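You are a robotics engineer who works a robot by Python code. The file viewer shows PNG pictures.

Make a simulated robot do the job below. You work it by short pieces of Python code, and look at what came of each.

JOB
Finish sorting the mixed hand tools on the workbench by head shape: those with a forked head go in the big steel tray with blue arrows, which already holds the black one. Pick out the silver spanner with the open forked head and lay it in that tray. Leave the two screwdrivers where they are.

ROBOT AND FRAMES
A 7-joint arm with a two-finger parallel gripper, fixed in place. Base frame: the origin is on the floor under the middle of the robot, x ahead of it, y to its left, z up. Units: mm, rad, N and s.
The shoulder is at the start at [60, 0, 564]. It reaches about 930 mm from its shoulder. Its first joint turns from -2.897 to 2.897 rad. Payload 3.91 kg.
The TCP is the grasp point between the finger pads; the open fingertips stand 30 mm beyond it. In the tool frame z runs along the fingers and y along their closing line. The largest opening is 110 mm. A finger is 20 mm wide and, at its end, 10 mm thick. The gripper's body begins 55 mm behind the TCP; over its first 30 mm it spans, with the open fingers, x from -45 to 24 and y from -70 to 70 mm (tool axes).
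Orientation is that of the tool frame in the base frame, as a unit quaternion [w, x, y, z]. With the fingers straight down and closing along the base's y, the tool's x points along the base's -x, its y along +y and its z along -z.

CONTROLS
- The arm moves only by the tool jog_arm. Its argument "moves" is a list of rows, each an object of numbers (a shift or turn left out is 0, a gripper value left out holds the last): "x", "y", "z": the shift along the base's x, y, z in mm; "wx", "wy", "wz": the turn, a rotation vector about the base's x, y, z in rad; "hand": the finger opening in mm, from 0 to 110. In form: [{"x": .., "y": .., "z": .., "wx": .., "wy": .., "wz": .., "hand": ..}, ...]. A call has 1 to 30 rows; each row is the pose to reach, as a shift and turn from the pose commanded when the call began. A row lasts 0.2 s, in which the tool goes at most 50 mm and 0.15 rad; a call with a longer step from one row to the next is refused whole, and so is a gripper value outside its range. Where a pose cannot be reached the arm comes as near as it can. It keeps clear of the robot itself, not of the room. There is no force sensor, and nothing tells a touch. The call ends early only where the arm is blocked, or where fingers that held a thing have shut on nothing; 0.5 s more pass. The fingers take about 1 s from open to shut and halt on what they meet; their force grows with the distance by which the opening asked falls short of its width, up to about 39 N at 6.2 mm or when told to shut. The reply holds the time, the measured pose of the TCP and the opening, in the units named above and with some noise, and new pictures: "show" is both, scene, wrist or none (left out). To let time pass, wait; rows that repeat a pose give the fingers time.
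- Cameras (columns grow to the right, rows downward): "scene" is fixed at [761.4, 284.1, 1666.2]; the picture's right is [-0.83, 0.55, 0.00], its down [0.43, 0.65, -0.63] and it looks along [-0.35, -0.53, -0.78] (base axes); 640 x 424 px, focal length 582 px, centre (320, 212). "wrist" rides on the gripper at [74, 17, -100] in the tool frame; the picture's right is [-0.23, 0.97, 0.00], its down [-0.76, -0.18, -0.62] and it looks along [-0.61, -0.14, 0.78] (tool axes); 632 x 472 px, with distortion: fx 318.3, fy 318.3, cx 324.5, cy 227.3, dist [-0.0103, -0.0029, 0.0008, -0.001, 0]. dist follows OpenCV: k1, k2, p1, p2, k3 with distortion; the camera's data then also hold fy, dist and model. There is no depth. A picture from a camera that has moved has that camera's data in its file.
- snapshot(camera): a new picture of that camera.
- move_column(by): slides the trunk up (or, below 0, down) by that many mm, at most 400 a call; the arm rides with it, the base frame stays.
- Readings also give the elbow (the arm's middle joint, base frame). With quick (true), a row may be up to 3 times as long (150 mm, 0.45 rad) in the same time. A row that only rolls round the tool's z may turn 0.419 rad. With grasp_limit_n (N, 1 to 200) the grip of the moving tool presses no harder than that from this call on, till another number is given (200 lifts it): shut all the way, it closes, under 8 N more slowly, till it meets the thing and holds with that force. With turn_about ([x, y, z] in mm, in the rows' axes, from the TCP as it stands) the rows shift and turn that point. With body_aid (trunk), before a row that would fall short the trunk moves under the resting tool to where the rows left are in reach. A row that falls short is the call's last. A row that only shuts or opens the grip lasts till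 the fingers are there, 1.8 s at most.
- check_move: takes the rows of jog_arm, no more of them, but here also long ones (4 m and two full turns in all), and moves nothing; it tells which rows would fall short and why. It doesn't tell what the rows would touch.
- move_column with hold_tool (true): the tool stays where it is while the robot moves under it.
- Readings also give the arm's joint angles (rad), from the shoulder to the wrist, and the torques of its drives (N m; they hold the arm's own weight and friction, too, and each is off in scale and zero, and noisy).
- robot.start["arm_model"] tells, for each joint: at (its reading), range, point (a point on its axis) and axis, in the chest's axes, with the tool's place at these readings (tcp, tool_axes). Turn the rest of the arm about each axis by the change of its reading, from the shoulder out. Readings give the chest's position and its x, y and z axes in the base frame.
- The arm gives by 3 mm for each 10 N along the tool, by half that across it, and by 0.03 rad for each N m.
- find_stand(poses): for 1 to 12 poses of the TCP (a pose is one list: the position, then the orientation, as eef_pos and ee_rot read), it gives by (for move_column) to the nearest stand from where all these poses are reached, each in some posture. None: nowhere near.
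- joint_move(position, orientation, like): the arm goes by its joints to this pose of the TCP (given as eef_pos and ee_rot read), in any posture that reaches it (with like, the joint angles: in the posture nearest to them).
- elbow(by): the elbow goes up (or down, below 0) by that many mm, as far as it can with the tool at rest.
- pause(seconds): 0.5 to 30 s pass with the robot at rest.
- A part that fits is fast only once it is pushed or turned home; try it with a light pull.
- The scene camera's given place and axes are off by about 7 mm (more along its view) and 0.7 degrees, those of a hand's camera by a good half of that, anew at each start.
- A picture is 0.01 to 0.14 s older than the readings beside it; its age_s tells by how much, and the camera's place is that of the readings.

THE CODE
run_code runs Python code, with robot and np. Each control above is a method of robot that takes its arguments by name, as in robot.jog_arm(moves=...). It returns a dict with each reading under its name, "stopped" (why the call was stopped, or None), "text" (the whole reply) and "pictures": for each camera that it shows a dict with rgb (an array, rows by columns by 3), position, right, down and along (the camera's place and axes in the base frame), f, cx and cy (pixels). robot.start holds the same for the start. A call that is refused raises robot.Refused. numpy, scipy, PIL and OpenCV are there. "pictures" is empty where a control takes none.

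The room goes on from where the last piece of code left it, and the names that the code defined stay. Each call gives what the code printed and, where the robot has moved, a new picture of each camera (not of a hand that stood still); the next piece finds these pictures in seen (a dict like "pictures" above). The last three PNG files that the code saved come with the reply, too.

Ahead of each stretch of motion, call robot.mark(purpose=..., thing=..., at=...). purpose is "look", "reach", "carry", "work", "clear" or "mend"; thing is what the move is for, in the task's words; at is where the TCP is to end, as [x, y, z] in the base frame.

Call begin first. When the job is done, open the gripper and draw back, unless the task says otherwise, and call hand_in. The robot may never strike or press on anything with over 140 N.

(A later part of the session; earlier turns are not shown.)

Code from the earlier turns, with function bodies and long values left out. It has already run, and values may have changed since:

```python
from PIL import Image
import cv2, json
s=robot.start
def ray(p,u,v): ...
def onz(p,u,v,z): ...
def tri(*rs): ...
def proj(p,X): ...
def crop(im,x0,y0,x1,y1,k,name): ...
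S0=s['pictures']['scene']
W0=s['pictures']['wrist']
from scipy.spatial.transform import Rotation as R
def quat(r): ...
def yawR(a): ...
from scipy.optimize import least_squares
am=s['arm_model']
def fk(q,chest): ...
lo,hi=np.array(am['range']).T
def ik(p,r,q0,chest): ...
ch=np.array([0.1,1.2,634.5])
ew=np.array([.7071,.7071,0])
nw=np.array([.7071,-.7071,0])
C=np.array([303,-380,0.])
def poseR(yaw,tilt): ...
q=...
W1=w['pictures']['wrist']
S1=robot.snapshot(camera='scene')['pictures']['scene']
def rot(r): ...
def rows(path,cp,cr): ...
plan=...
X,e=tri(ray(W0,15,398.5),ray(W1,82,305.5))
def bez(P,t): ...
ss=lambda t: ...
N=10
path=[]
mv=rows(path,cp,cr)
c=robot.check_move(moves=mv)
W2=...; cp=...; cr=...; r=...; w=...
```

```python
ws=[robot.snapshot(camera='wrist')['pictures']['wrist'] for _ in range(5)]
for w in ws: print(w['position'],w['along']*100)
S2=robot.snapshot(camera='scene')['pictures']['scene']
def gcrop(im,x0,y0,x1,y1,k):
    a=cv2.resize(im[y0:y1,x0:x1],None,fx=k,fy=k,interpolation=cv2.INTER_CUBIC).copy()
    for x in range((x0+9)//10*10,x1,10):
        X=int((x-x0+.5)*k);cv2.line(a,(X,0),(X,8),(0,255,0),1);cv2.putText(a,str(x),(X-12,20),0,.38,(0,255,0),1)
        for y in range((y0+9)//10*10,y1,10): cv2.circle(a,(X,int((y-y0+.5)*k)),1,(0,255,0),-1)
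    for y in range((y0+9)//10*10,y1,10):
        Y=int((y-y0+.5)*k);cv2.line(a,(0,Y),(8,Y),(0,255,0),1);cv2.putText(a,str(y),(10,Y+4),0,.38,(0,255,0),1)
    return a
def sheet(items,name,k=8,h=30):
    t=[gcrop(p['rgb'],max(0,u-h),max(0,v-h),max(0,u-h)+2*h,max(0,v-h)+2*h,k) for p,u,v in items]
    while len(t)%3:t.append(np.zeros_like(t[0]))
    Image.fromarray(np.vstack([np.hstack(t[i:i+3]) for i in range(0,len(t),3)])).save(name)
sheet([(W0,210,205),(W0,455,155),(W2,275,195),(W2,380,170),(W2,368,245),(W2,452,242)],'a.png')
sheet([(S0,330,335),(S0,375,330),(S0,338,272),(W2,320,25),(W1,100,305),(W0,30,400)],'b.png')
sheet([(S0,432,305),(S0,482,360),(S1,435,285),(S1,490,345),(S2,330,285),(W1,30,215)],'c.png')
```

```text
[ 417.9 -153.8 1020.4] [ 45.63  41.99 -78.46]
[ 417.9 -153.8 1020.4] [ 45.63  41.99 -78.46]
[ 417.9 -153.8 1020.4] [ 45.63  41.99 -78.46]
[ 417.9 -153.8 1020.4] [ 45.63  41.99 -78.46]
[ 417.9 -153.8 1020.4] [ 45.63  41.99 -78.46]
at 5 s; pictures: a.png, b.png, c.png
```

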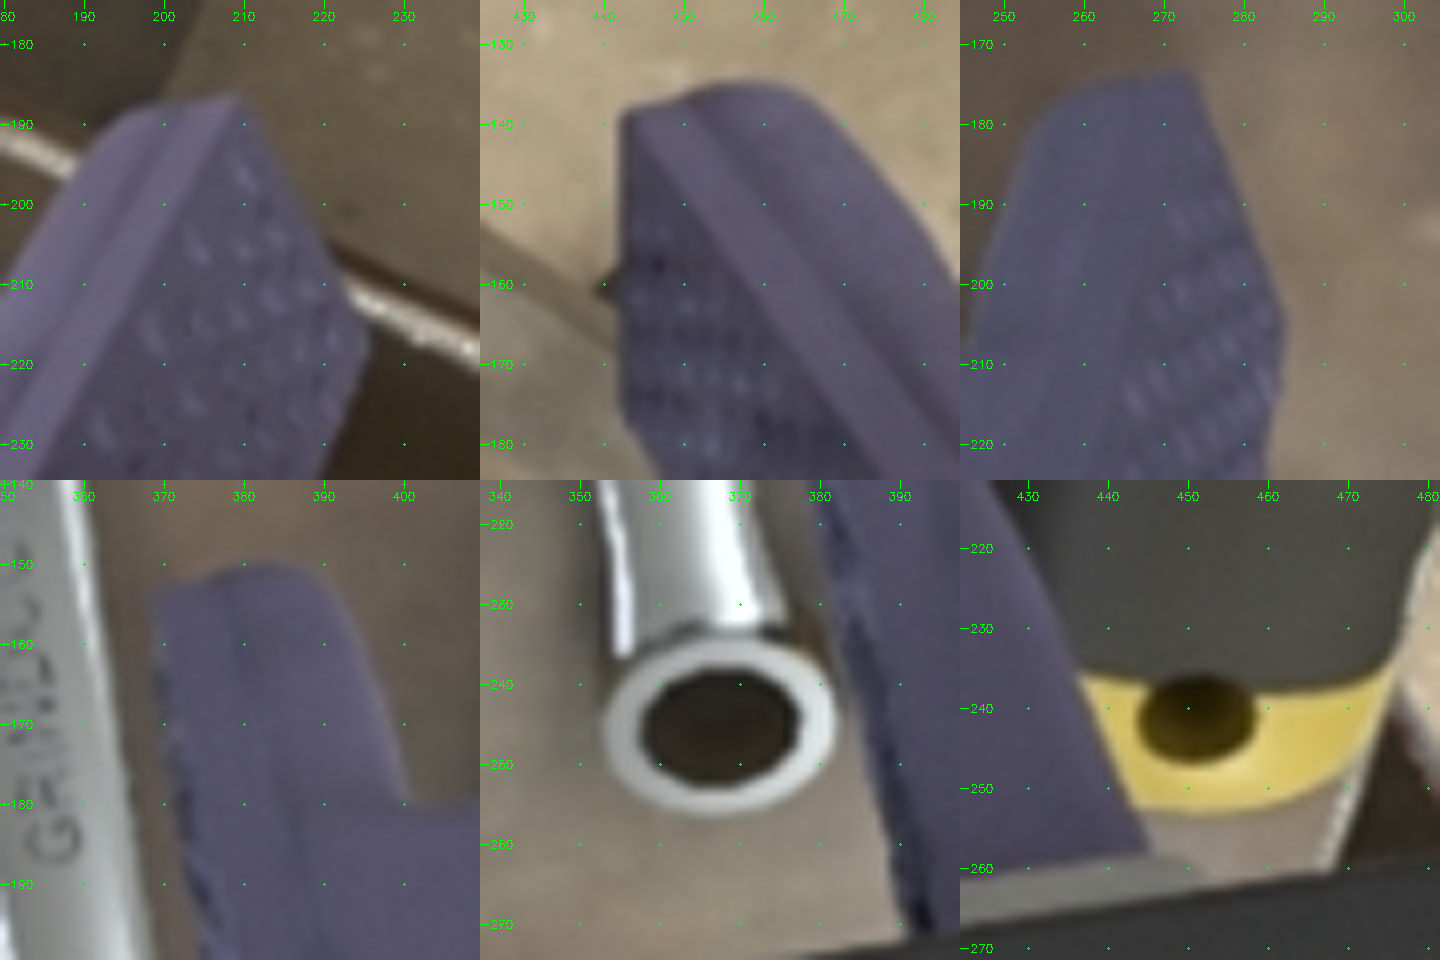

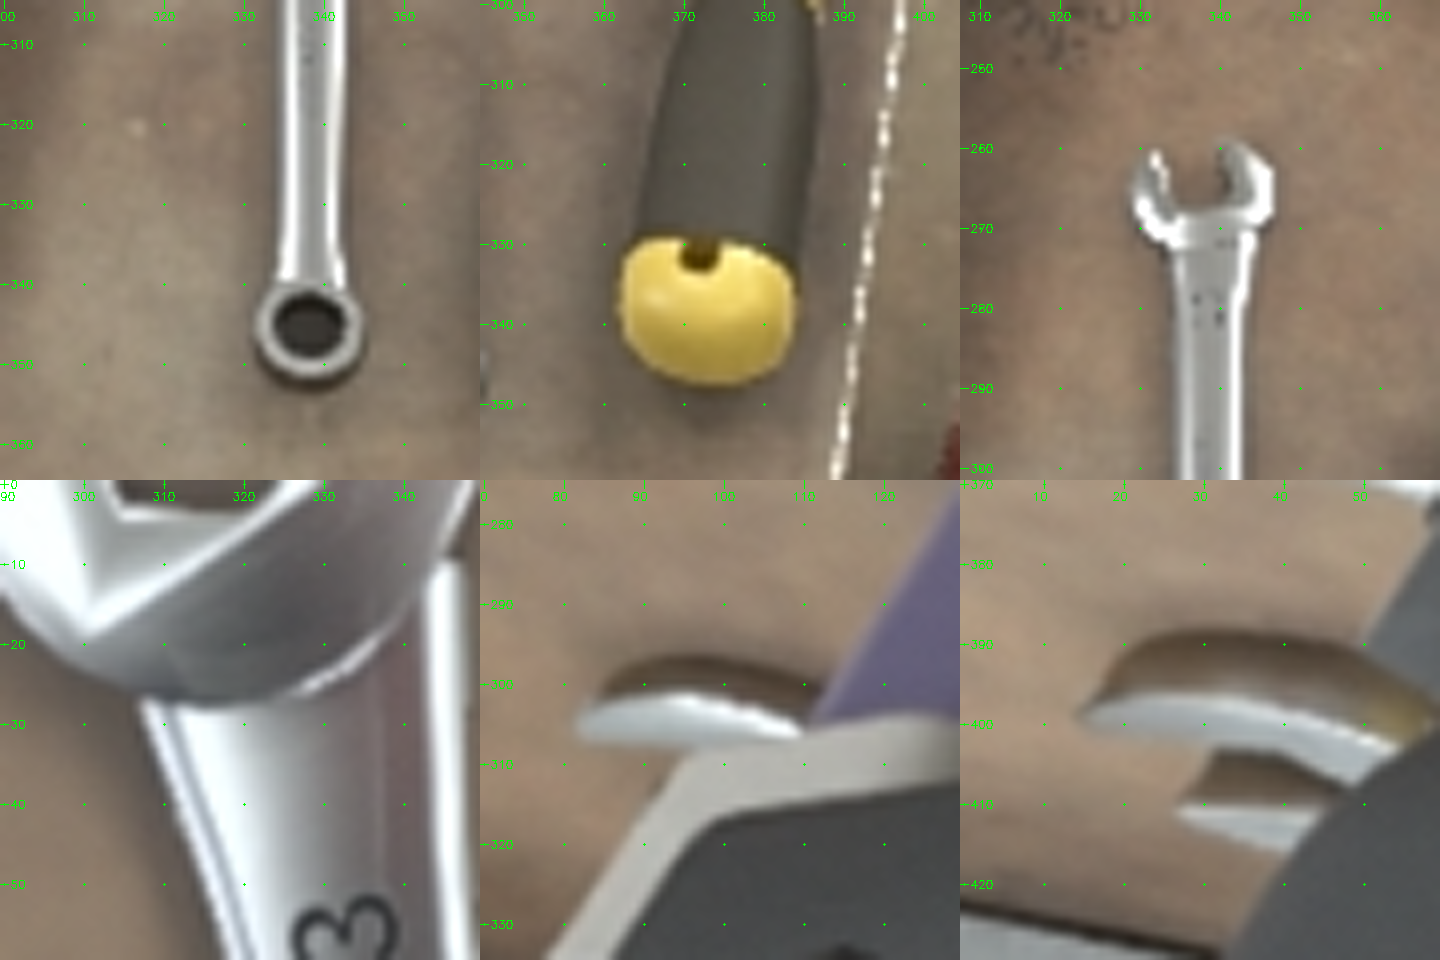

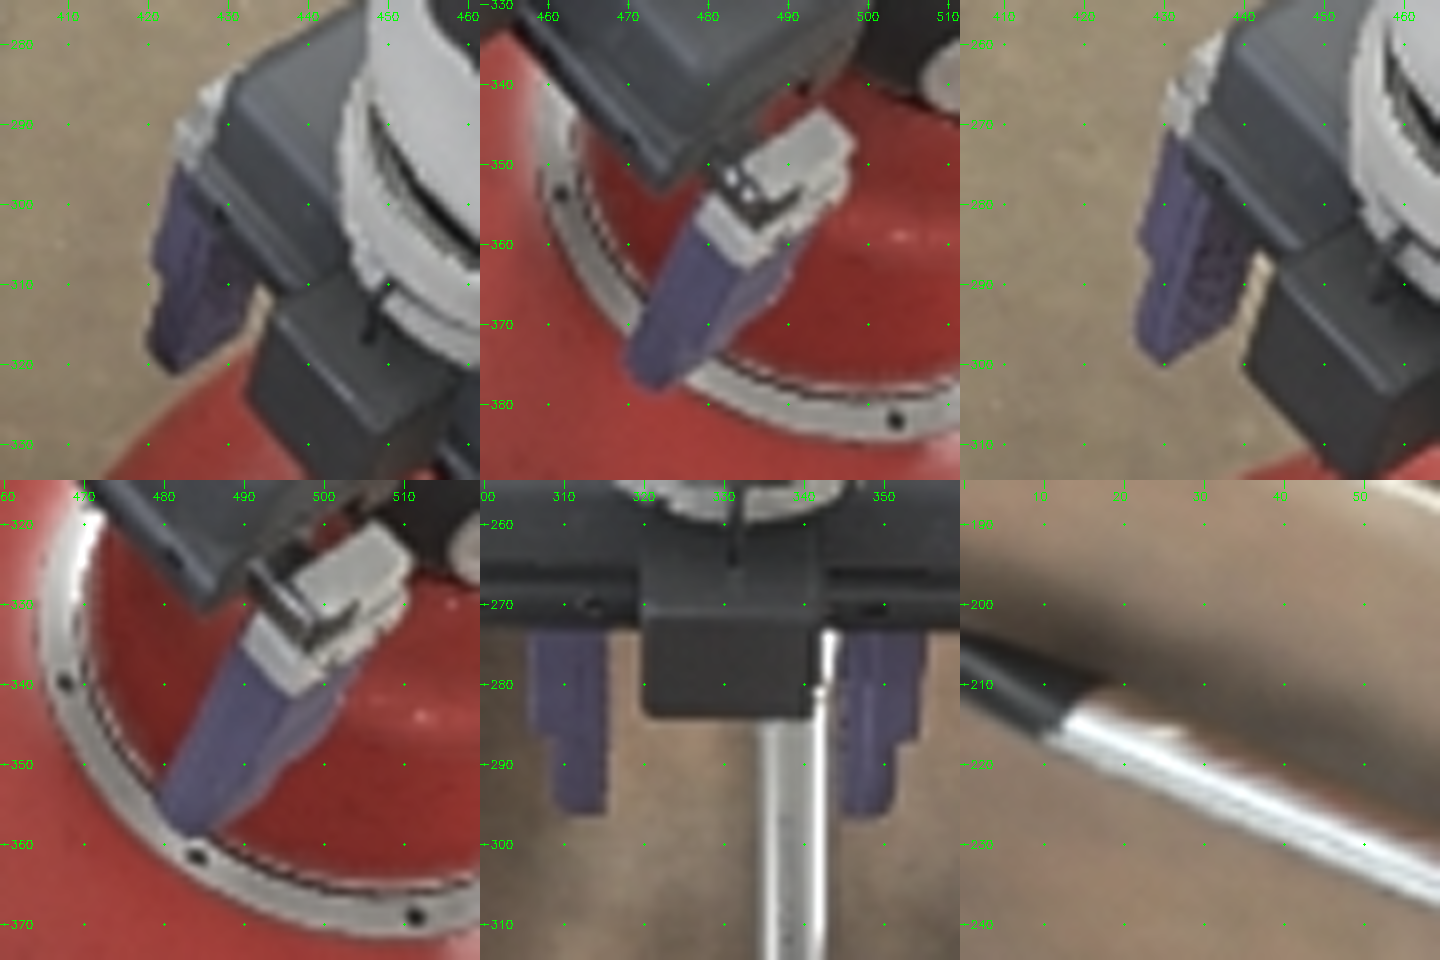

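```python
from scipy.ndimage import map_coordinates, gaussian_filter1d
def trace(p,a,b,n=8,mode='ridge',w=4):
    g=p['rgb'].astype(float).mean(2);a=np.array(a,float);b=np.array(b,float);d=(b-a)/np.linalg.norm(b-a);nn=np.array([-d[1],d[0]]);out=[]
    for t in np.linspace(0,1,n):
        c=a+t*(b-a);ssx=np.arange(-w,w+.01,.1)
        pr=np.mean([map_coordinates(g,[(c[1]+k*d[1]+ssx*nn[1]),(c[0]+k*d[0]+ssx*nn[0])],order=3,mode='nearest') for k in range(-3,4)],0)
        v=gaussian_filter1d(pr,5) if mode=='ridge' else np.abs(gaussian_filter1d(pr,5,order=1))
        out.append(c+nn*ssx[np.argmax(v)])
    return np.array(out)
edge={'W0':trace(W0,(5,293.5),(80,317),4),'W1':np.r_[trace(W1,(5,165),(150,224),4),trace(W1,(222,252),(290,281),2)],'W2':trace(W2,(550,6),(487,190),5),'S':trace(S0,(415,172),(387.5,375),6)}
trayb={'W0':trace(W0,(4,423.5),(26,428),2,'e'),'W1':trace(W1,(5,321),(70,339),3,'e'),'W2':trace(W2,(180,6),(232,200),5,'e')}
print(edge,trayb)
def camM(p):
    M=np.stack([p['right'],p['down'],p['along']],1);return R.from_matrix(M).as_matrix()
Rt0=rot(s).as_matrix();Ex=Rt0.T@camM(W0);ex=Rt0.T@(W0['position']-np.array(s['eef_pos']));print(ex)
Ws={'W0':W0,'W1':W1,'W2':W2};op={'W0':110.2,'W1':110.2,'W2':43.9}
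pts={'ring':{'S':(338.1,345.2),'W2':(367.5,245.2)},'hole':{'S':(372,331),'W2':(451,241.5)},'speck':{'S':(316.7,320.4),'W2':(304,193)},
'tipR':{'S':(341.8,259),'W0':(14.5,399),'W1':(81.5,306)},'tipL':{'S':(331.8,260.2),'W0':(26.5,411)},'n13':{'S':(338.5,280),'W2':(333.5,62)}}
names=list(pts)
ft=[('W0',1,-1,(209,186)),('W0',-1,-1,(226,218)),('W0',1,1,(442,138.5)),('W0',-1,1,(442,177)),('W2',1,-1,(273.5,173)),('W2',-1,-1,(285.5,205.5)),('W2',1,1,(368.5,153))]
fs=[('W0',-1,-1,(423,321.5)),('W1',-1,-1,(430,300.3)),('W2',-1,-1,(315.3,296.4)),('W2',-1,1,(344.8,296.8)),('W0',-1,1,(469,375)),('W1',-1,1,(479,355.5))]
def mk(p,pos,M):
    q=dict(p);q.update(position=pos,right=M[:,0],down=M[:,1],along=M[:,2]);return q
def model(x):
    cams={'S':mk(S0,S0['position']+camM(S0)@x[0:3],camM(S0)@R.from_rotvec(x[3:6]).as_matrix())};tools={}
    for i,(k,p) in enumerate(Ws.items()):
        Rt=camM(p)@Ex.T;t=p['position']-Rt@ex;e=x[20+6*i:26+6*i]
        t=t+e[:3];Rt=R.from_rotvec(e[3:]).as_matrix()@Rt;tools[k]=(t,Rt)
        cams[k]=mk(p,t+Rt@(ex+x[6:9]),Rt@Ex@R.from_rotvec(x[9:12]).as_matrix())
    return cams,tools
def lineres(c,uvs,ang,off,z):
    d=np.array([np.cos(ang),np.sin(ang),0]);P=np.array([d[1],-d[0],0])*off+[0,0,z]
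    n=np.cross(P-c['position'],d);n/=np.linalg.norm(n)
    return [ray(c,*uv)[1]@n*c['f']/0.8 for uv in uvs]
def res(x):
    cams,tools=model(x);o=20+6*len(Ws);r=[x[0:3]/[6,6,12],x[3:6]/.01,x[6:9]/3.5,x[9:12]/.006,[x[13]/.7,x[14]/.7,x[19]/.5]]
    for i in range(len(Ws)):r+=[x[20+6*i:23+6*i]/.5,x[23+6*i:26+6*i]/.002]
    for i,n in enumerate(names):
        X=x[o+3*i:o+3*i+3]
        for k,uv in pts[n].items(): r.append((proj(cams[k],X)[0]-uv)/(.5 if k=='S' else .8))
        if n.startswith('speck'):r.append([(X[2]-x[12])/.1])
    for L,cs in((ft,None),(fs,'S')):
        for k,sx,sy,uv in L:
            t,Rt=tools[k];X=t+Rt@np.array([sx*(10+x[14]),sy*(op[k]/2+x[13]),30+x[19]]);r.append((proj(cams[cs or k],X)[0]-uv)/.8)
    for k,u in edge.items():r.append(lineres(cams[k],u,x[15],x[16],x[12]-.4))
    for k,u in trayb.items():r.append(lineres(cams[k],u,x[17],x[18],x[12]+.3))
    return np.concatenate(r)
def solve():
    x0=np.zeros(20+6*len(Ws));x0[12]=840;x0[15]=x0[17]=.785;x0[16]=311;x0[18]=480
    c0,_=model(x0);x0=np.r_[x0,np.concatenate([tri(*[ray(c0[k],*uv) for k,uv in pts[n].items()])[0] for n in names])]
    o=least_squares(res,x0,x_scale='jac',loss='soft_l1');sd=np.sqrt(np.diag(np.linalg.inv(o.jac.T@o.jac)))
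    x=o.x;print('rms',np.sqrt(np.mean(o.fun**2)),'max',np.abs(o.fun).max(),'\nscene',x[:3],np.degrees(x[3:6]),'wrist',x[6:9],np.degrees(x[9:12]),'\nbench',x[12],sd[12],x[13:20])
    return x
x=solve();cams,tools=model(x)
for n,X in zip(names,x[20+6*len(Ws):].reshape(-1,3)):print(n,X)
print({k:t[0] for k,t in tools.items()})
```

```text
{'W0': array([[  4.82, 294.07],
       [ 29.85, 301.81],
       [ 54.88, 309.55],
       [ 79.97, 317.1 ]]), 'W1': array([[  5.04, 164.91],
       [ 53.22, 184.94],
       [101.52, 204.7 ],
       [149.77, 224.56],
       [221.29, 253.66],
       [289.76, 281.55]]), 'W2': array([[549.15,   5.71],
       [534.53,  52.1 ],
       [519.82,  98.45],
       [504.64, 144.65],
       [489.93, 191.  ]]), 'S': array([[414.7 , 171.96],
       [409.2 , 212.56],
       [403.6 , 253.15],
       [398.  , 293.73],
       [392.5 , 334.33],
       [386.81, 374.91]])} {'W0': array([[  3.76, 424.68],
       [ 25.78, 429.08]]), 'W1': array([[  5.  , 321.  ],
       [ 37.5 , 330.  ],
       [ 69.92, 339.29]]), 'W2': array([[179.61,   6.1 ],
       [192.52,  54.63],
       [205.32, 103.18],
       [218.42, 151.66],
       [231.42, 200.16]])}
[ 73.47  15.15 -99.13]
rms 0.46217925421039346 max 1.7037594827775138 
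scene [ 6.5  -4.66  1.19] [0.03 0.49 0.04] wrist [ 3.35  2.63 -4.9 ] [-0.13  0.03 -0.17] 
bench 849.4345809395876 0.9601588290527245 [  0.59  -0.09   0.78 298.39   0.79 468.26   0.07]
ring [503.6  -31.4  857.66]
hole [455.21 -13.36 880.81]
speck [504.91 -88.94 849.43]
tipR [ 407.19 -159.5   854.43]
tipL [ 422.86 -166.27  854.22]
n13 [ 435.28 -128.8   853.58]
{'W0': array([334.35,  45.58, 831.42]), 'W1': array([334.37,  46.55, 900.66]), 'W2': array([ 471.84, -101.58,  920.88])}
at 5 s; pictures: none, as the robot has not moved
```

```python
Wc,Sc=cams['W2'],cams['S']
Ls=[(308,30),(321,70),(333,120),(343,170),(354,228)];Rs=[(348,30),(351,70),(358,120),(365,170),(373,226)]
mid=[]
for l,r_ in zip(Ls,Rs):
    A,B=onz(Wc,*l,853.5),onz(Wc,*r_,853.5);mid.append((A+B)/2);print(mid[-1],np.linalg.norm(A-B))
mid=np.array(mid);d=mid[-1]-mid[1];print(np.degrees(np.arctan2(d[1],d[0])))
A,B=onz(Sc,337.5,259.5,854),onz(Sc,338.1,351,857);print(A,B,(A+B)/2,np.linalg.norm(A-B),np.degrees(np.arctan2(*(B-A)[[1,0]])))
for name,b,t in (('near right',(278,341.5),(277,314)),('far left',(93,126),(80,93))):
    print(name,tri((onz(Sc,*b,850),np.array([0,0,1.])),ray(Sc,*t)))
for uv in ((30,10),(100,150),(180,300)):
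    o,dd=ray(Wc,*uv);n=np.array([np.sin(x[17]),-np.cos(x[17]),0]);print('rim',o+dd*(x[18]-o@n)/(dd@n))
for t in ((277,314),(329,128),(80,93),(0,263),(0,200)): print(onz(Sc,*t,932))
print('floor line, wrist/scene',[ (z,onz(Wc,5,258.5,z)@ew,onz(Wc,145,254.5,z)@ew) for z in (850,853)],onz(Wc,5,368,932)@ew)
print('black',onz(Sc,131,175,853),onz(Sc,86,244,853))
Image.fromarray(gcrop(W2['rgb'],290,20,400,260,5)).save('a.png')
```

```text
[ 427.22 -139.97  853.5 ] 18.53232525217396
[ 437.1  -125.41  853.5 ] 14.883215846961079
[ 451.74 -104.26  853.5 ] 13.613938986750142
[469.91 -79.   853.5 ] 13.283552048504696
[496.18 -42.67 853.5 ] 13.087045177375117
54.469402174116276
[ 413.34 -162.95  854.  ] [509.01 -24.   857.  ] [461.18 -93.48 855.5 ] 168.72403970034946 55.451494112868204
near right (array([573.48, -89.95, 934.31]), [1.3849769243249213, 1.384976924325111])
far left (array([ 640.97, -714.7 ,  935.7 ]), [0.06272785275727587, 0.06272785275712262])
rim [ 462.55 -199.66  939.79]
rim [ 486.48 -175.71  939.94]
rim [ 535.44 -126.75  938.38]
[571.67 -90.52 932.  ]
[ 291.   -370.37  932.  ]
[ 640.34 -719.74  932.  ]
[ 876.46 -397.29  932.  ]
[ 843.   -525.43  932.  ]
floor line, wrist/scene [(850, np.float64(341.6362219863442), np.float64(342.4184843046307)), (853, np.float64(338.9273348401634), np.float64(339.69620267964837))] 353.8352179533139
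black [ 629.2 -539.5  853. ] [ 756.02 -429.27  853.  ]
at 5 s; pictures: a.png
```

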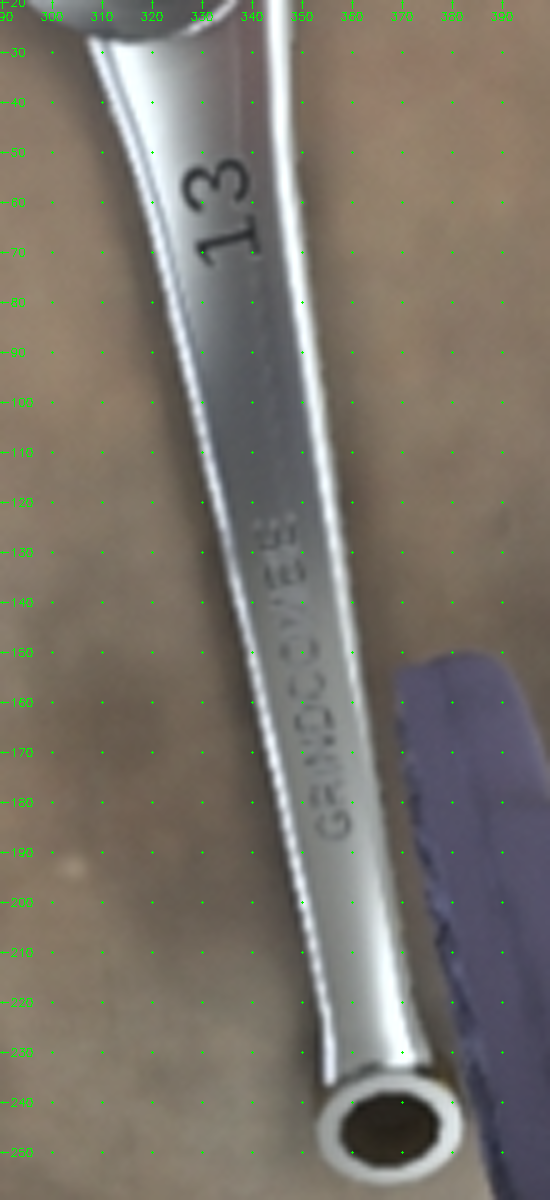

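```python
t2,Rt2=tools['W2'];yaw2=np.degrees(np.arctan2(-Rt2[1,0],-Rt2[0,0]));print(yaw2,Rt2[:,2]*100)
dl=np.array([459.4,-93.6,881.6])-t2;goal=cp+dl;gy=55.7+54.6-yaw2
N=5;path=[]
for i in range(1,N+1):
    t=0.6*ss(i/N)+0.4*i/N
    path.append((bez([cp,[goal[0],goal[1],cp[2]-12],goal],t),poseR(55.7+(gy-55.7)*t,0),36))
robot.mark(purpose="reach",thing="silver spanner",at=[460,-93,881])
r=robot.jog_arm(moves=rows(path,cp,cr));print(r['text'])
cp,cr=np.array(path[-1][0]),path[-1][1]
W3=robot.snapshot(camera='wrist')['pictures']['wrist'];S3=robot.snapshot(camera='scene')['pictures']['scene'];print(W3['position'])
Image.fromarray(W3['rgb']).resize((1264,944),Image.BICUBIC).save('a.png')
```

```text
55.521274000892625 [  -0.44   -0.09 -100.  ]
time_s: 6.2
eef_pos: [457.0, -91.5, 880.7]
ee_rot: [-0.002, -0.462, 0.887, 0.001]
opening: 35.9
joint angles: [0.548, 0.093, 0.358, 1.356, -0.033, 1.703, -1.155]
joint torques: [0.61, -10.82, 0.32, -6.66, 0.03, 0.11, -0.08]
elbow: [126.1, -24.0, 1004.5]
joints allow a turn about the tool's z of: [4.189, -1.92]
trunk travel left (down, up): [-189.0, 1.0]
chest position: [1.6, 0.2, 634.4]
chest axes: [[1.0, 0.0, -0.0014], [0.0, 1.0, -0.0006], [0.0014, 0.0006, 1.0]]
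[ 401.5 -142.7  980.2]
at 6 s; pictures: scene, wrist, a.png
```

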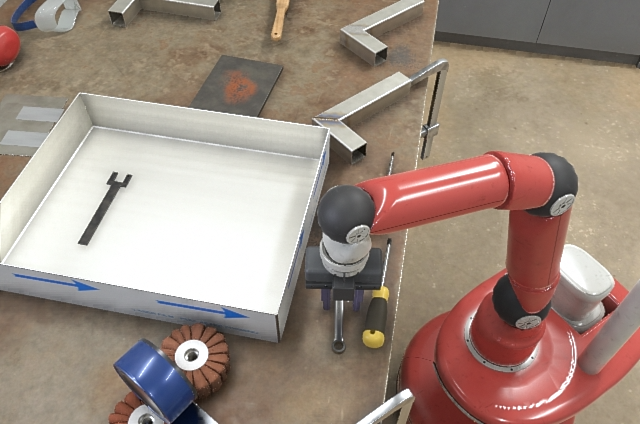

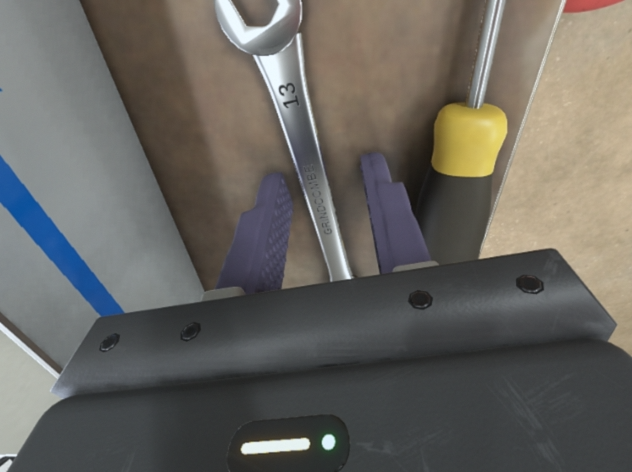

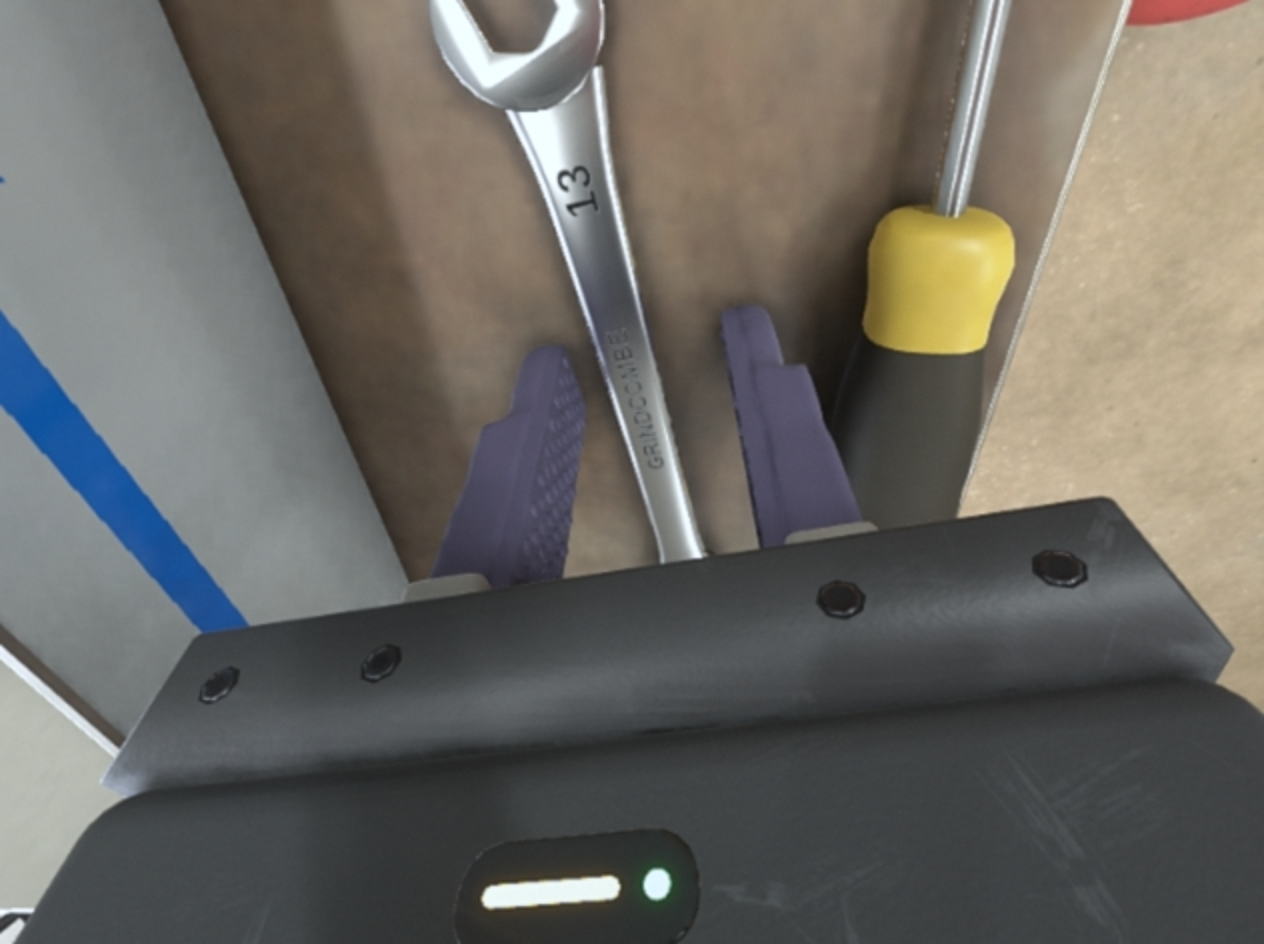

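```python
Ws['W3']=W3;op['W3']=35.9
edge['W3']=trace(W3,(563,6),(487,235),6)
trayb['W3']=trace(W3,(83,6),(200,280),6,'e')
pts['n13']['W3']=(288.5,95)
ft+=[('W3',1,-1,(280.5,172)),('W3',1,1,(360,154.5))]
x=solve();cams,tools=model(x)
for n,X in zip(names,x[20+6*len(Ws):].reshape(-1,3)):print(n,X)
print({k:t[0] for k,t in tools.items()})
t3,Rt3=tools['W3']
for l,r_ in (((284,130),(316,130)),((306,200),(334,200)),((328,275),(350,275))):
    A,B=onz(cams['W3'],*l,x[12]+4),onz(cams['W3'],*r_,x[12]+4);print(Rt3.T@(A-t3),Rt3.T@(B-t3))
Image.fromarray(gcrop(W3['rgb'],240,110,420,290,6)).save('a.png')
Image.fromarray(gcrop(S3['rgb'],305,270,375,330,12)).save('b.png')
```

```text
rms 0.6966013794910659 max 5.308143820543803 
scene [ 9.05 -4.71 -0.23] [0.05 0.34 0.08] wrist [ 3.22  2.88 -5.48] [ 0.01 -0.07 -0.17] 
bench 849.7288317449836 0.9317872161226054 [  0.81  -0.09   0.79 298.94   0.79 468.49   0.08]
ring [503.44 -31.56 857.53]
hole [454.95 -13.42 880.78]
speck [504.64 -89.35 849.72]
tipR [ 407.05 -159.89  854.66]
tipL [ 422.74 -166.66  854.43]
n13 [ 434.85 -129.24  853.01]
{'W0': array([334.3 ,  45.57, 831.4 ]), 'W1': array([334.37,  46.57, 900.75]), 'W2': array([ 471.61, -101.82,  921.01]), 'W3': array([455.79, -91.14, 880.53])}
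[ 30.09 -10.67  26.91] [27.    2.59 26.93]
[ -6.37 -10.86  26.75] [-9.5   2.61 26.76]
[-61.03 -12.05  26.49] [-64.02   0.77  26.51]
at 6 s; pictures: a.png, b.png
```

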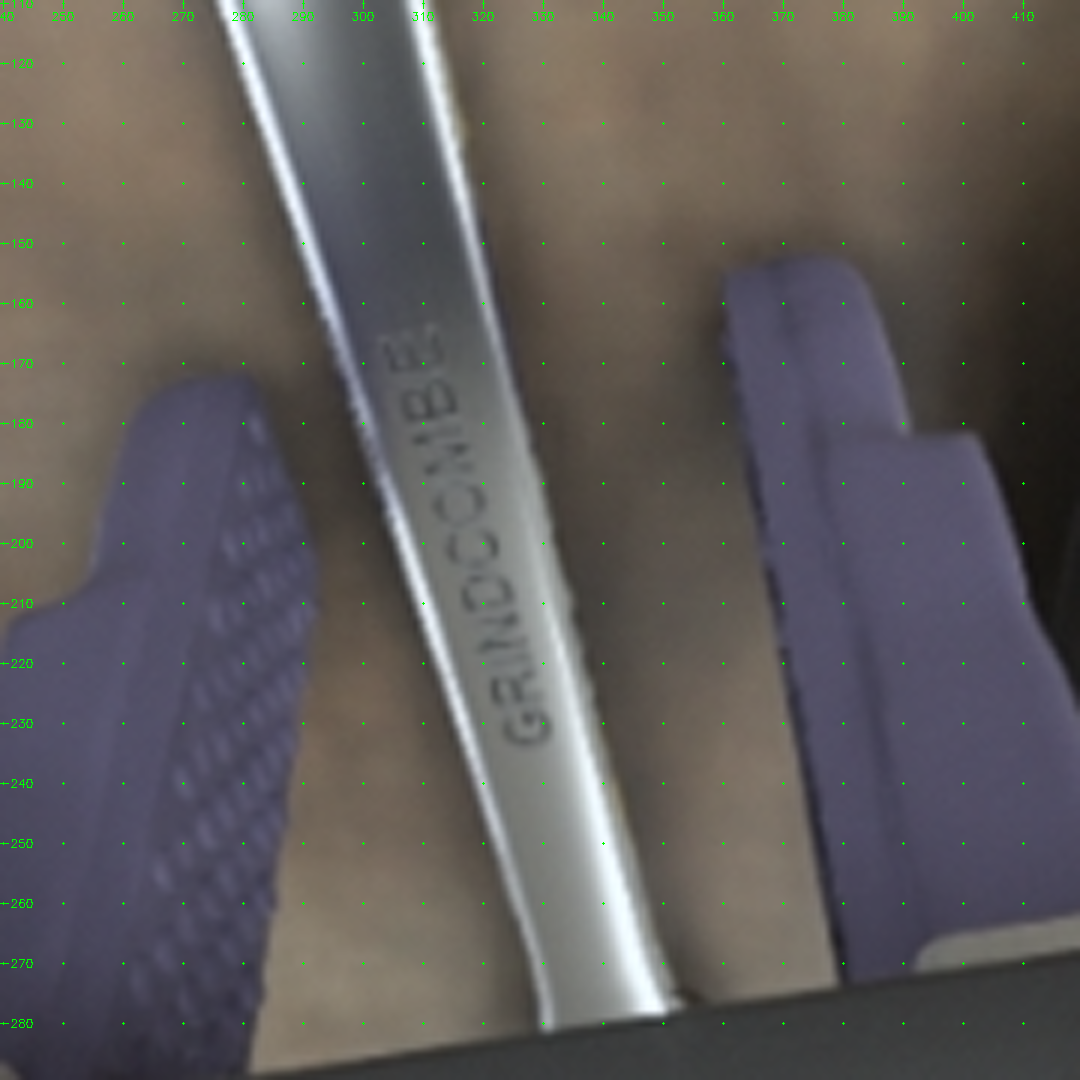

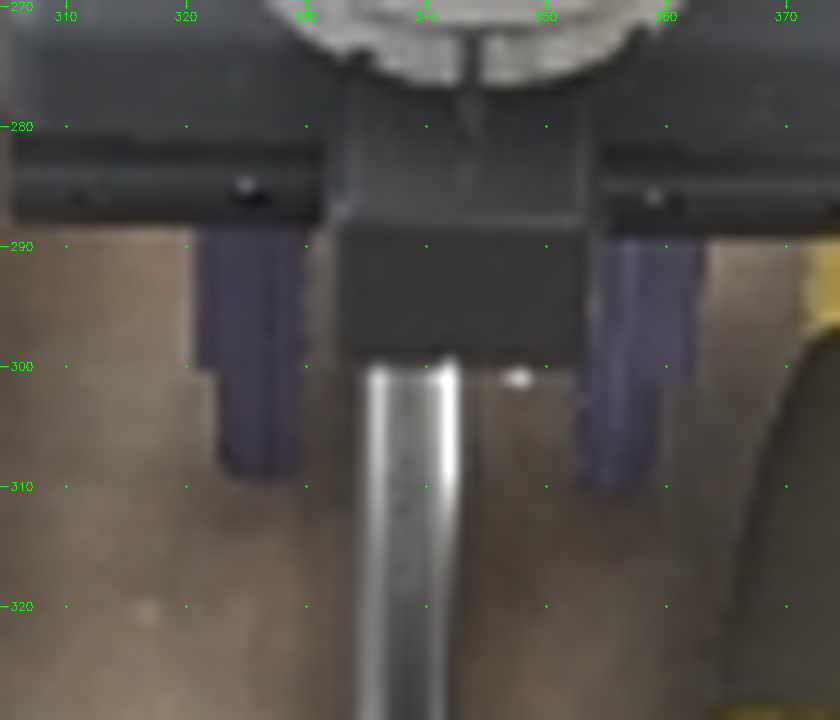

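```python
goal=cp+3.3*np.array([.815,-.579,0])
robot.mark(purpose="reach",thing="silver spanner",at=[460,-93,881])
path=[(goal,cr,24),(goal,cr,0)]
r=robot.jog_arm(moves=rows(path,cp,cr),grasp_limit_n=30);print(r['text']);cp=goal
W4=robot.snapshot(camera='wrist')['pictures']['wrist'];print(W4['position'],cp)
Image.fromarray(W4['rgb']).resize((1264,944),Image.BICUBIC).save('a.png')
```

```text
time_s: 7.4
eef_pos: [461.8, -93.0, 880.7]
ee_rot: [-0.002, -0.459, 0.889, 0.003]
opening: 12.6
joint angles: [0.546, 0.105, 0.356, 1.34, -0.033, 1.707, -1.15]
joint torques: [0.08, -9.98, 0.46, -6.57, -0.17, -0.09, -0.04]
elbow: [130.1, -25.4, 1003.3]
joints allow a turn about the tool's z of: [4.189, -1.92]
trunk travel left (down, up): [-189.0, 1.0]
chest position: [1.5, 0.2, 634.4]
chest axes: [[1.0, 0.0, -0.0012], [0.0, 1.0, -0.0007], [0.0012, 0.0007, 1.0]]
[ 404.9 -143.1  981.6] [463.24 -93.93 878.72]
at 7 s; pictures: scene, wrist, a.png
```

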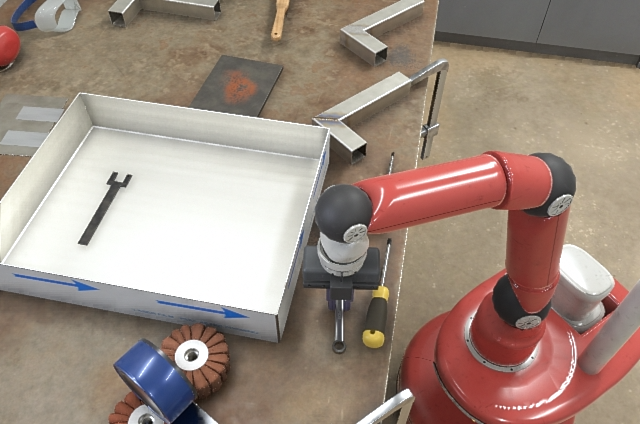

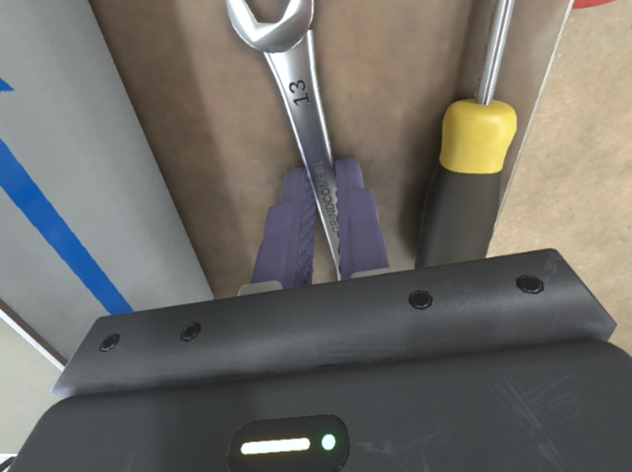

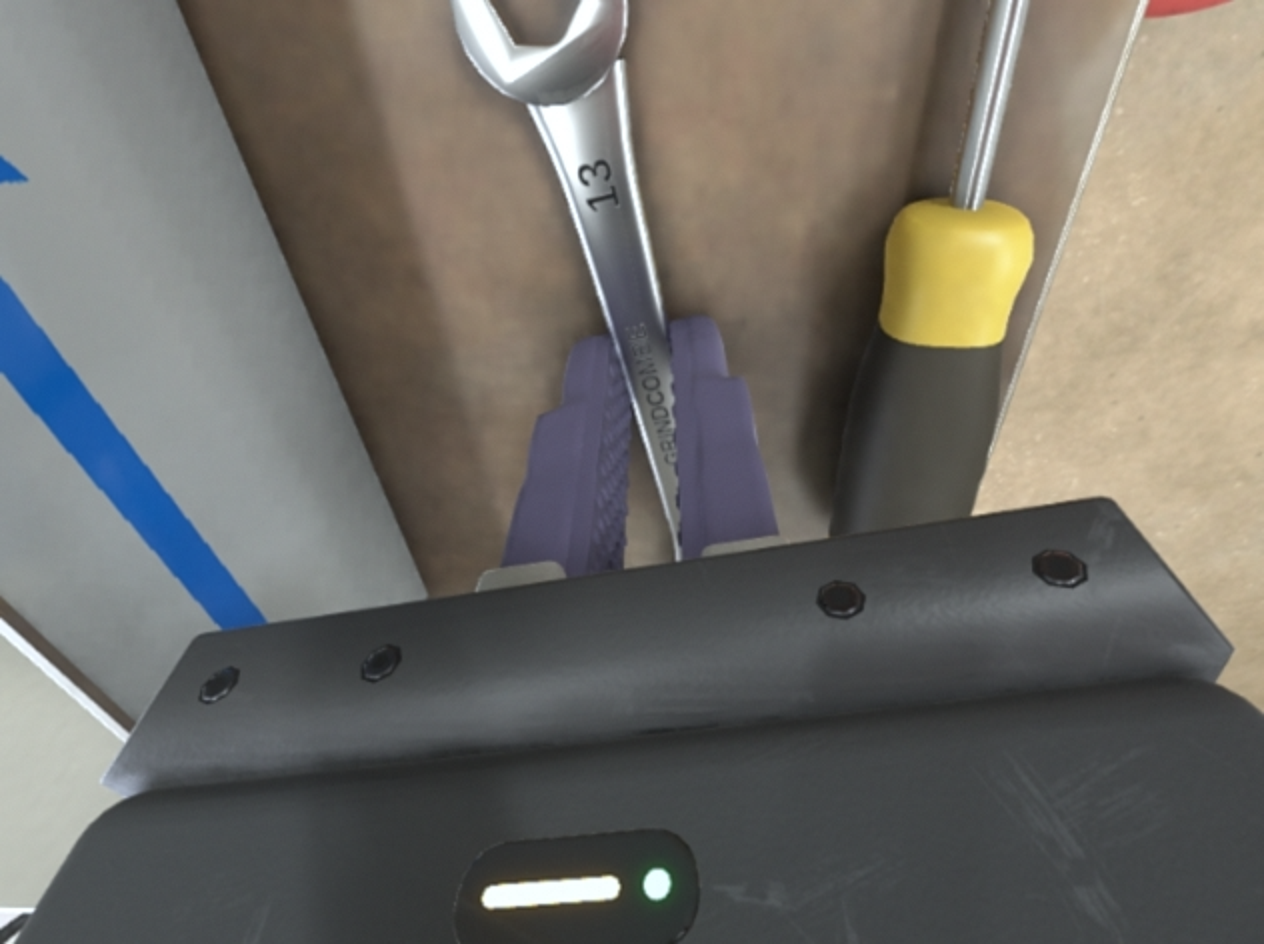

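```python
from scipy.interpolate import PchipInterpolator
off=np.array([2.5,-1,-2.0])   # commanded minus actual
g=cp-off;print(g@ew,g@nw)
# along wall, across wall, z, yaw, lean
K=np.array([[g@ew,g@nw,g[2],gy,0],[g@ew-1,g@nw,905,gy,1.5],[238,394,960,51,13],[185,425,997,47,22],[135,475,1000,45,25],[108,535,980,45,24],[100,564,940,45,17],[100,569,905,45,10],[100,570,885.3,45,7]])
T=[0,2,4.5,7,9,11,13.5,16,18]
f=PchipInterpolator(T,K)
path=[];q=np.array(r['joint angles'])
def segd(A,B,P):
    t=np.clip((P-A)@(B-A)/((B-A)@(B-A)),0,1);return np.linalg.norm(A+np.outer(t,B-A)-P,axis=1).min()
ln=lambda a0,a1,n,z:np.array([a*ew+n*nw+[0,0,z] for a in np.linspace(a0,a1,100)])
E=ln(-400,500,299,850);RIM=ln(-54,341,468.5,938);OR=np.linspace(onz(cams['S'],381,228,866),onz(cams['S'],386,186,866),20)
for i in range(1,19):
    a_,n_,z_,yw,tl=f(i);p=a_*ew+n_*nw+[0,0,z_];rr=poseR(yw,tl);path.append((p+off,rr,None))
    q,e=ik(p,rr,q,ch);J=fk(q,ch)[2]
    L=rr.inv().apply(RIM-p);box=np.linalg.norm(np.maximum(0,np.maximum([-45,-70,-130]-L,L-[24,70,-55])),axis=1).min()
    sp=segd(p+rr.apply([85,0,28]),p+rr.apply([-85,0,28]),RIM)
    print(i,p,'e%.1f q4 %.2f q6 %.2f'%(e,q[3],q[5]),'upper-edge %.0f orange %.0f %.0f fore-rim %.0f body-rim %.0f spanner-rim %.0f'%(segd(J[1],J[3],E),segd(J[1],J[3],OR)-17,segd(J[3],J[5],OR)-17,segd(J[3],J[5],RIM),box,sp))
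mv=rows(path,cp,cr)
print(max(np.linalg.norm(a[0]-b[0]) for a,b in zip(path,path[1:])),max((a[1]*b[1].inv()).magnitude() for a,b in zip(path,path[1:])))
print(robot.check_move(moves=mv)['text'])
print(proj(cams['S'],[path[-1][0]+[0,0,-30]+k*ew for k in(-85,85)]))
```

```text
260.0825903902834 391.50287807676676
1 [460.54 -93.12 890.93] e0.0 q4 1.31 q6 1.72 upper-edge 213 orange 238 198 fore-rim 176 body-rim 10 spanner-rim 98
2 [460.03 -93.63 905.  ] e0.0 q4 1.27 q6 1.75 upper-edge 213 orange 238 204 fore-rim 191 body-rim 24 spanner-rim 87
3 [456.9  -97.37 925.69] e0.0 q4 1.23 q6 1.75 upper-edge 218 orange 244 216 fore-rim 214 body-rim 49 spanner-rim 73
4 [ 450.51 -105.48  949.86] e0.0 q4 1.21 q6 1.72 upper-edge 227 orange 254 232 fore-rim 241 body-rim 80 spanner-rim 62
5 [ 443.31 -117.38  969.3 ] e0.0 q4 1.19 q6 1.70 upper-edge 234 orange 262 244 fore-rim 261 body-rim 103 spanner-rim 57
6 [ 436.66 -141.03  987.27] e0.0 q4 1.16 q6 1.67 upper-edge 236 orange 264 250 fore-rim 273 body-rim 121 spanner-rim 51
7 [ 431.33 -169.7   997.  ] e0.0 q4 1.14 q6 1.64 upper-edge 236 orange 264 249 fore-rim 274 body-rim 126 spanner-rim 45
8 [ 428.51 -204.17  999.16] e0.0 q4 1.13 q6 1.60 upper-edge 232 orange 260 243 fore-rim 266 body-rim 119 spanner-rim 37
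9 [ 431.33 -240.41 1000.  ] e0.0 q4 1.08 q6 1.58 upper-edge 220 orange 246 231 fore-rim 253 body-rim 108 spanner-rim 41
10 [ 442.65 -275.15  993.05] e0.0 q4 1.00 q6 1.58 upper-edge 199 orange 224 210 fore-rim 230 body-rim 89 spanner-rim 59
11 [ 454.67 -301.93  980.  ] e0.0 q4 0.95 q6 1.57 upper-edge 180 orange 203 189 fore-rim 206 body-rim 67 spanner-rim 80
12 [ 462.3  -316.24  965.11] e0.0 q4 0.92 q6 1.59 upper-edge 165 orange 186 172 fore-rim 187 body-rim 52 spanner-rim 92
13 [ 467.86 -325.86  947.96] e0.0 q4 0.88 q6 1.63 upper-edge 149 orange 169 155 fore-rim 167 body-rim 41 spanner-rim 103
14 [ 470.61 -329.19  932.5 ] e0.0 q4 0.88 q6 1.66 upper-edge 140 orange 159 144 fore-rim 152 body-rim 32 spanner-rim 109
15 [ 472.19 -330.77  917.87] e0.0 q4 0.88 q6 1.69 upper-edge 132 orange 149 134 fore-rim 139 body-rim 27 spanner-rim 116
16 [ 473.05 -331.63  905.  ] e0.0 q4 0.88 q6 1.70 upper-edge 126 orange 143 127 fore-rim 128 body-rim 24 spanner-rim 122
17 [ 473.54 -332.12  894.28] e0.0 q4 0.90 q6 1.71 upper-edge 123 orange 139 122 fore-rim 119 body-rim 24 spanner-rim 127
18 [ 473.76 -332.34  885.3 ] e0.0 q4 0.91 q6 1.71 upper-edge 121 orange 137 118 fore-rim 113 body-rim 24 spanner-rim 132
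37.18889970148647 0.1030718170041906
every row is in reach
[[267.2  177.07]
 [242.22 248.42]]
at 7 s; pictures: scene, wrist
```

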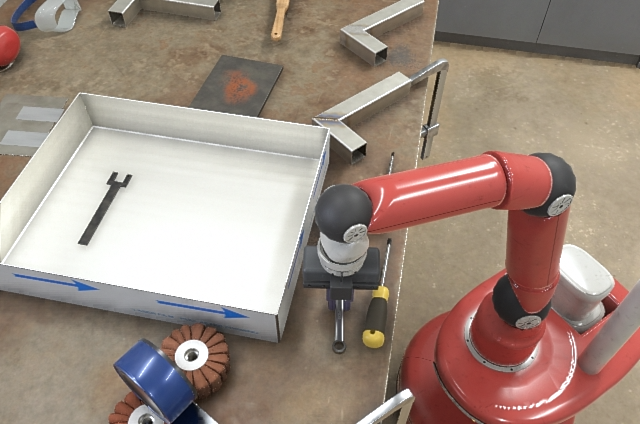

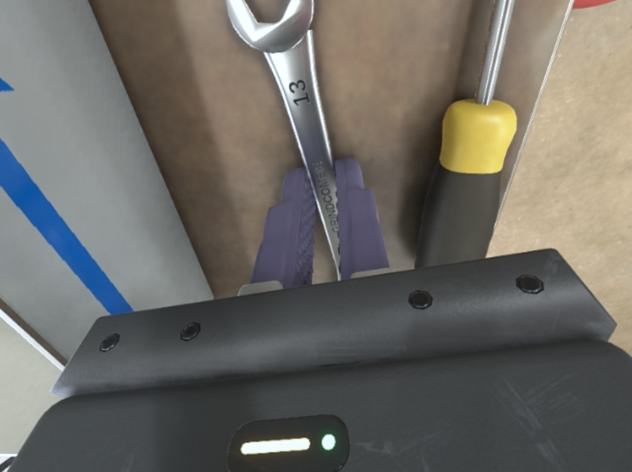

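```python
K[-1,2]=885.5;K[-1,4]=5;K[-2,4]=9;K[3,2]=1000;K[4,2]=1003
f=PchipInterpolator(T,K);path=[]
for i in range(1,19):
    a_,n_,z_,yw,tl=f(i);path.append((a_*ew+n_*nw+[0,0,z_]+off,poseR(yw,tl),None))
mv=rows(path,cp,cr);c=robot.check_move(moves=mv);print(c['text'])
if 'every row' in c['text']:
    robot.mark(purpose="carry",thing="silver spanner",at=[474,-332,885])
    r=robot.jog_arm(moves=mv);print(r['text'],r['stopped'])
    cp,cr=np.array(path[-1][0]),path[-1][1]
    W5=robot.snapshot(camera='wrist')['pictures']['wrist'];print(W5['position']-camM(W5)@Ex.T@ex)
    Image.fromarray(W5['rgb']).resize((1264,944),Image.BICUBIC).save('a.png')
```

```text
every row is in reach
time_s: 9.3
eef_pos: [432.9, -179.6, 997.8]
ee_rot: [0.076, -0.388, 0.901, -0.177]
opening: 0.1
joint angles: [0.618, 0.012, 0.243, 1.122, -0.145, 1.642, -1.227]
joint torques: [0.02, -8.91, 0.53, -6.18, -0.21, -0.42, -0.04]
elbow: [96.9, -15.9, 1007.1]
joints allow a turn about the tool's z of: [4.189, -1.745]
trunk travel left (down, up): [-189.0, 1.0]
chest position: [1.3, -0.0, 634.4]
chest axes: [[1.0, 0.0, -0.001], [0.0, 1.0, -0.0003], [0.001, 0.0003, 1.0]]
stopped in row 8: the held thing left the tool; the commanded pose is now the measured one stopped in row 8: the held thing left the tool; the commanded pose is now the measured one
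[ 429.   -178.03  998.61]
at 9 s; pictures: scene, wrist, a.png
```

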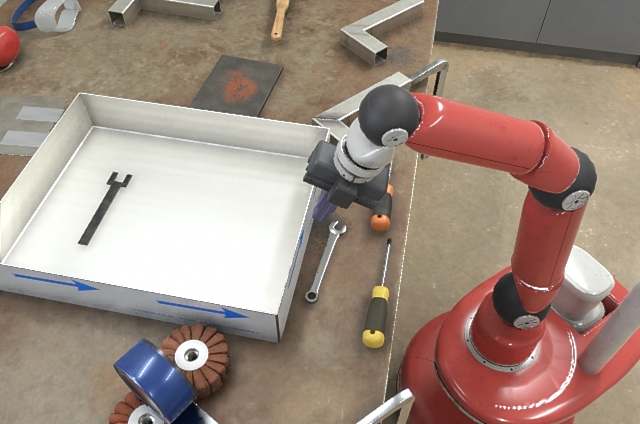

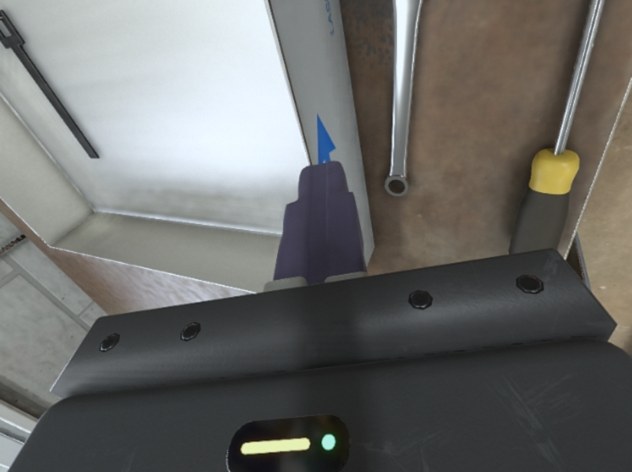

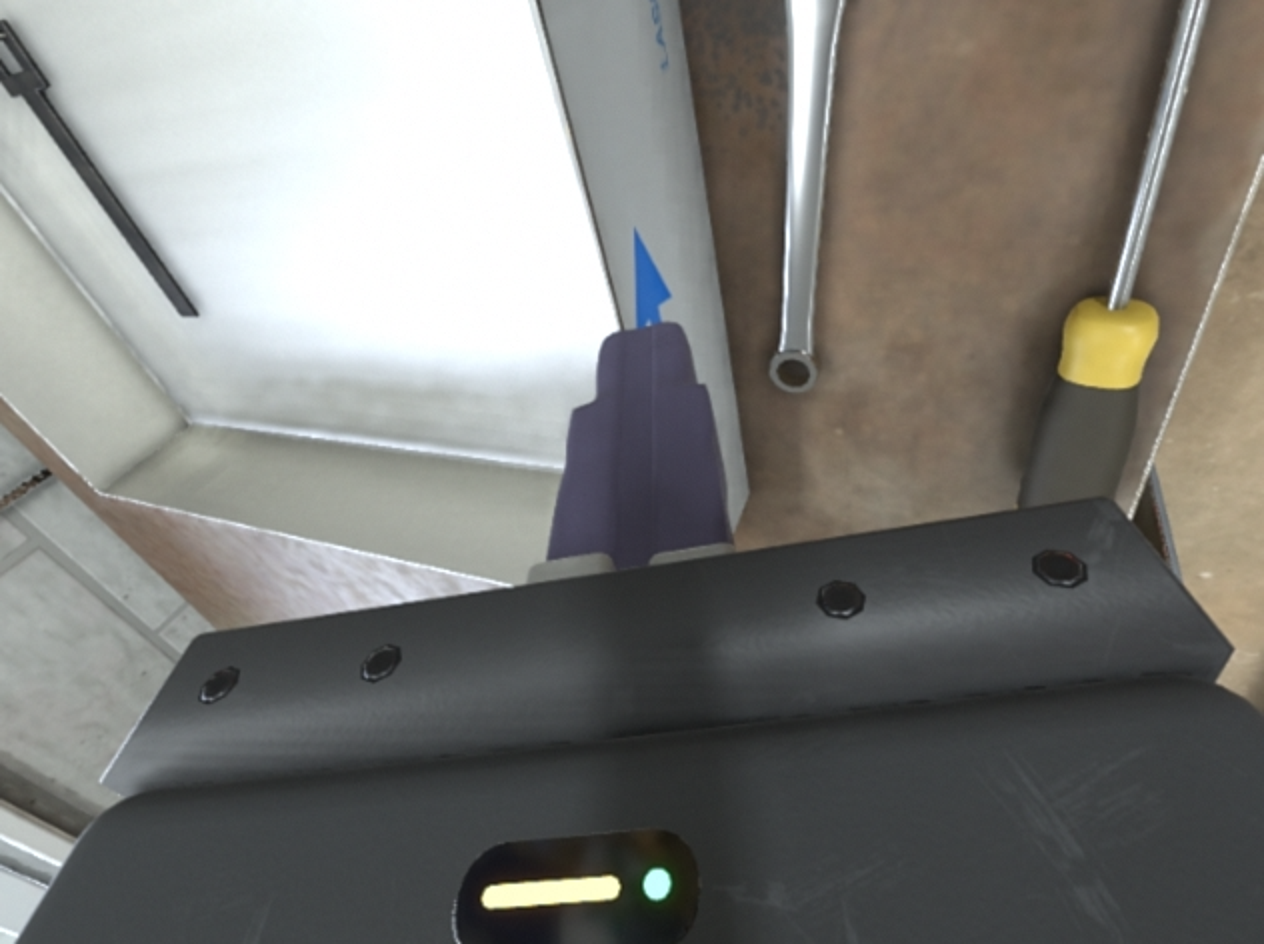

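```python
def avg(cam,n=6):
    ps=[robot.snapshot(camera=cam)['pictures'][cam] for _ in range(n)]
    p=dict(ps[-1]);p['rgb']=np.mean([q_['rgb'] for q_ in ps],0).round().astype(np.uint8);return p
S5=avg('scene');W5=avg('wrist');r5=r
Image.fromarray(np.hstack([gcrop(S5['rgb'],290,210,360,315,10),gcrop(S0['rgb'],305,252,375,357,10)])).save('a.png')
Image.fromarray(gcrop(W5['rgb'],320,0,460,230,5)).save('b.png')
Image.fromarray(np.hstack([gcrop(W3['rgb'],270,130,390,260,6),gcrop(W4['rgb'],270,130,390,260,6)])).save('c.png')
```

```text
at 9 s; pictures: a.png, b.png, c.png
```

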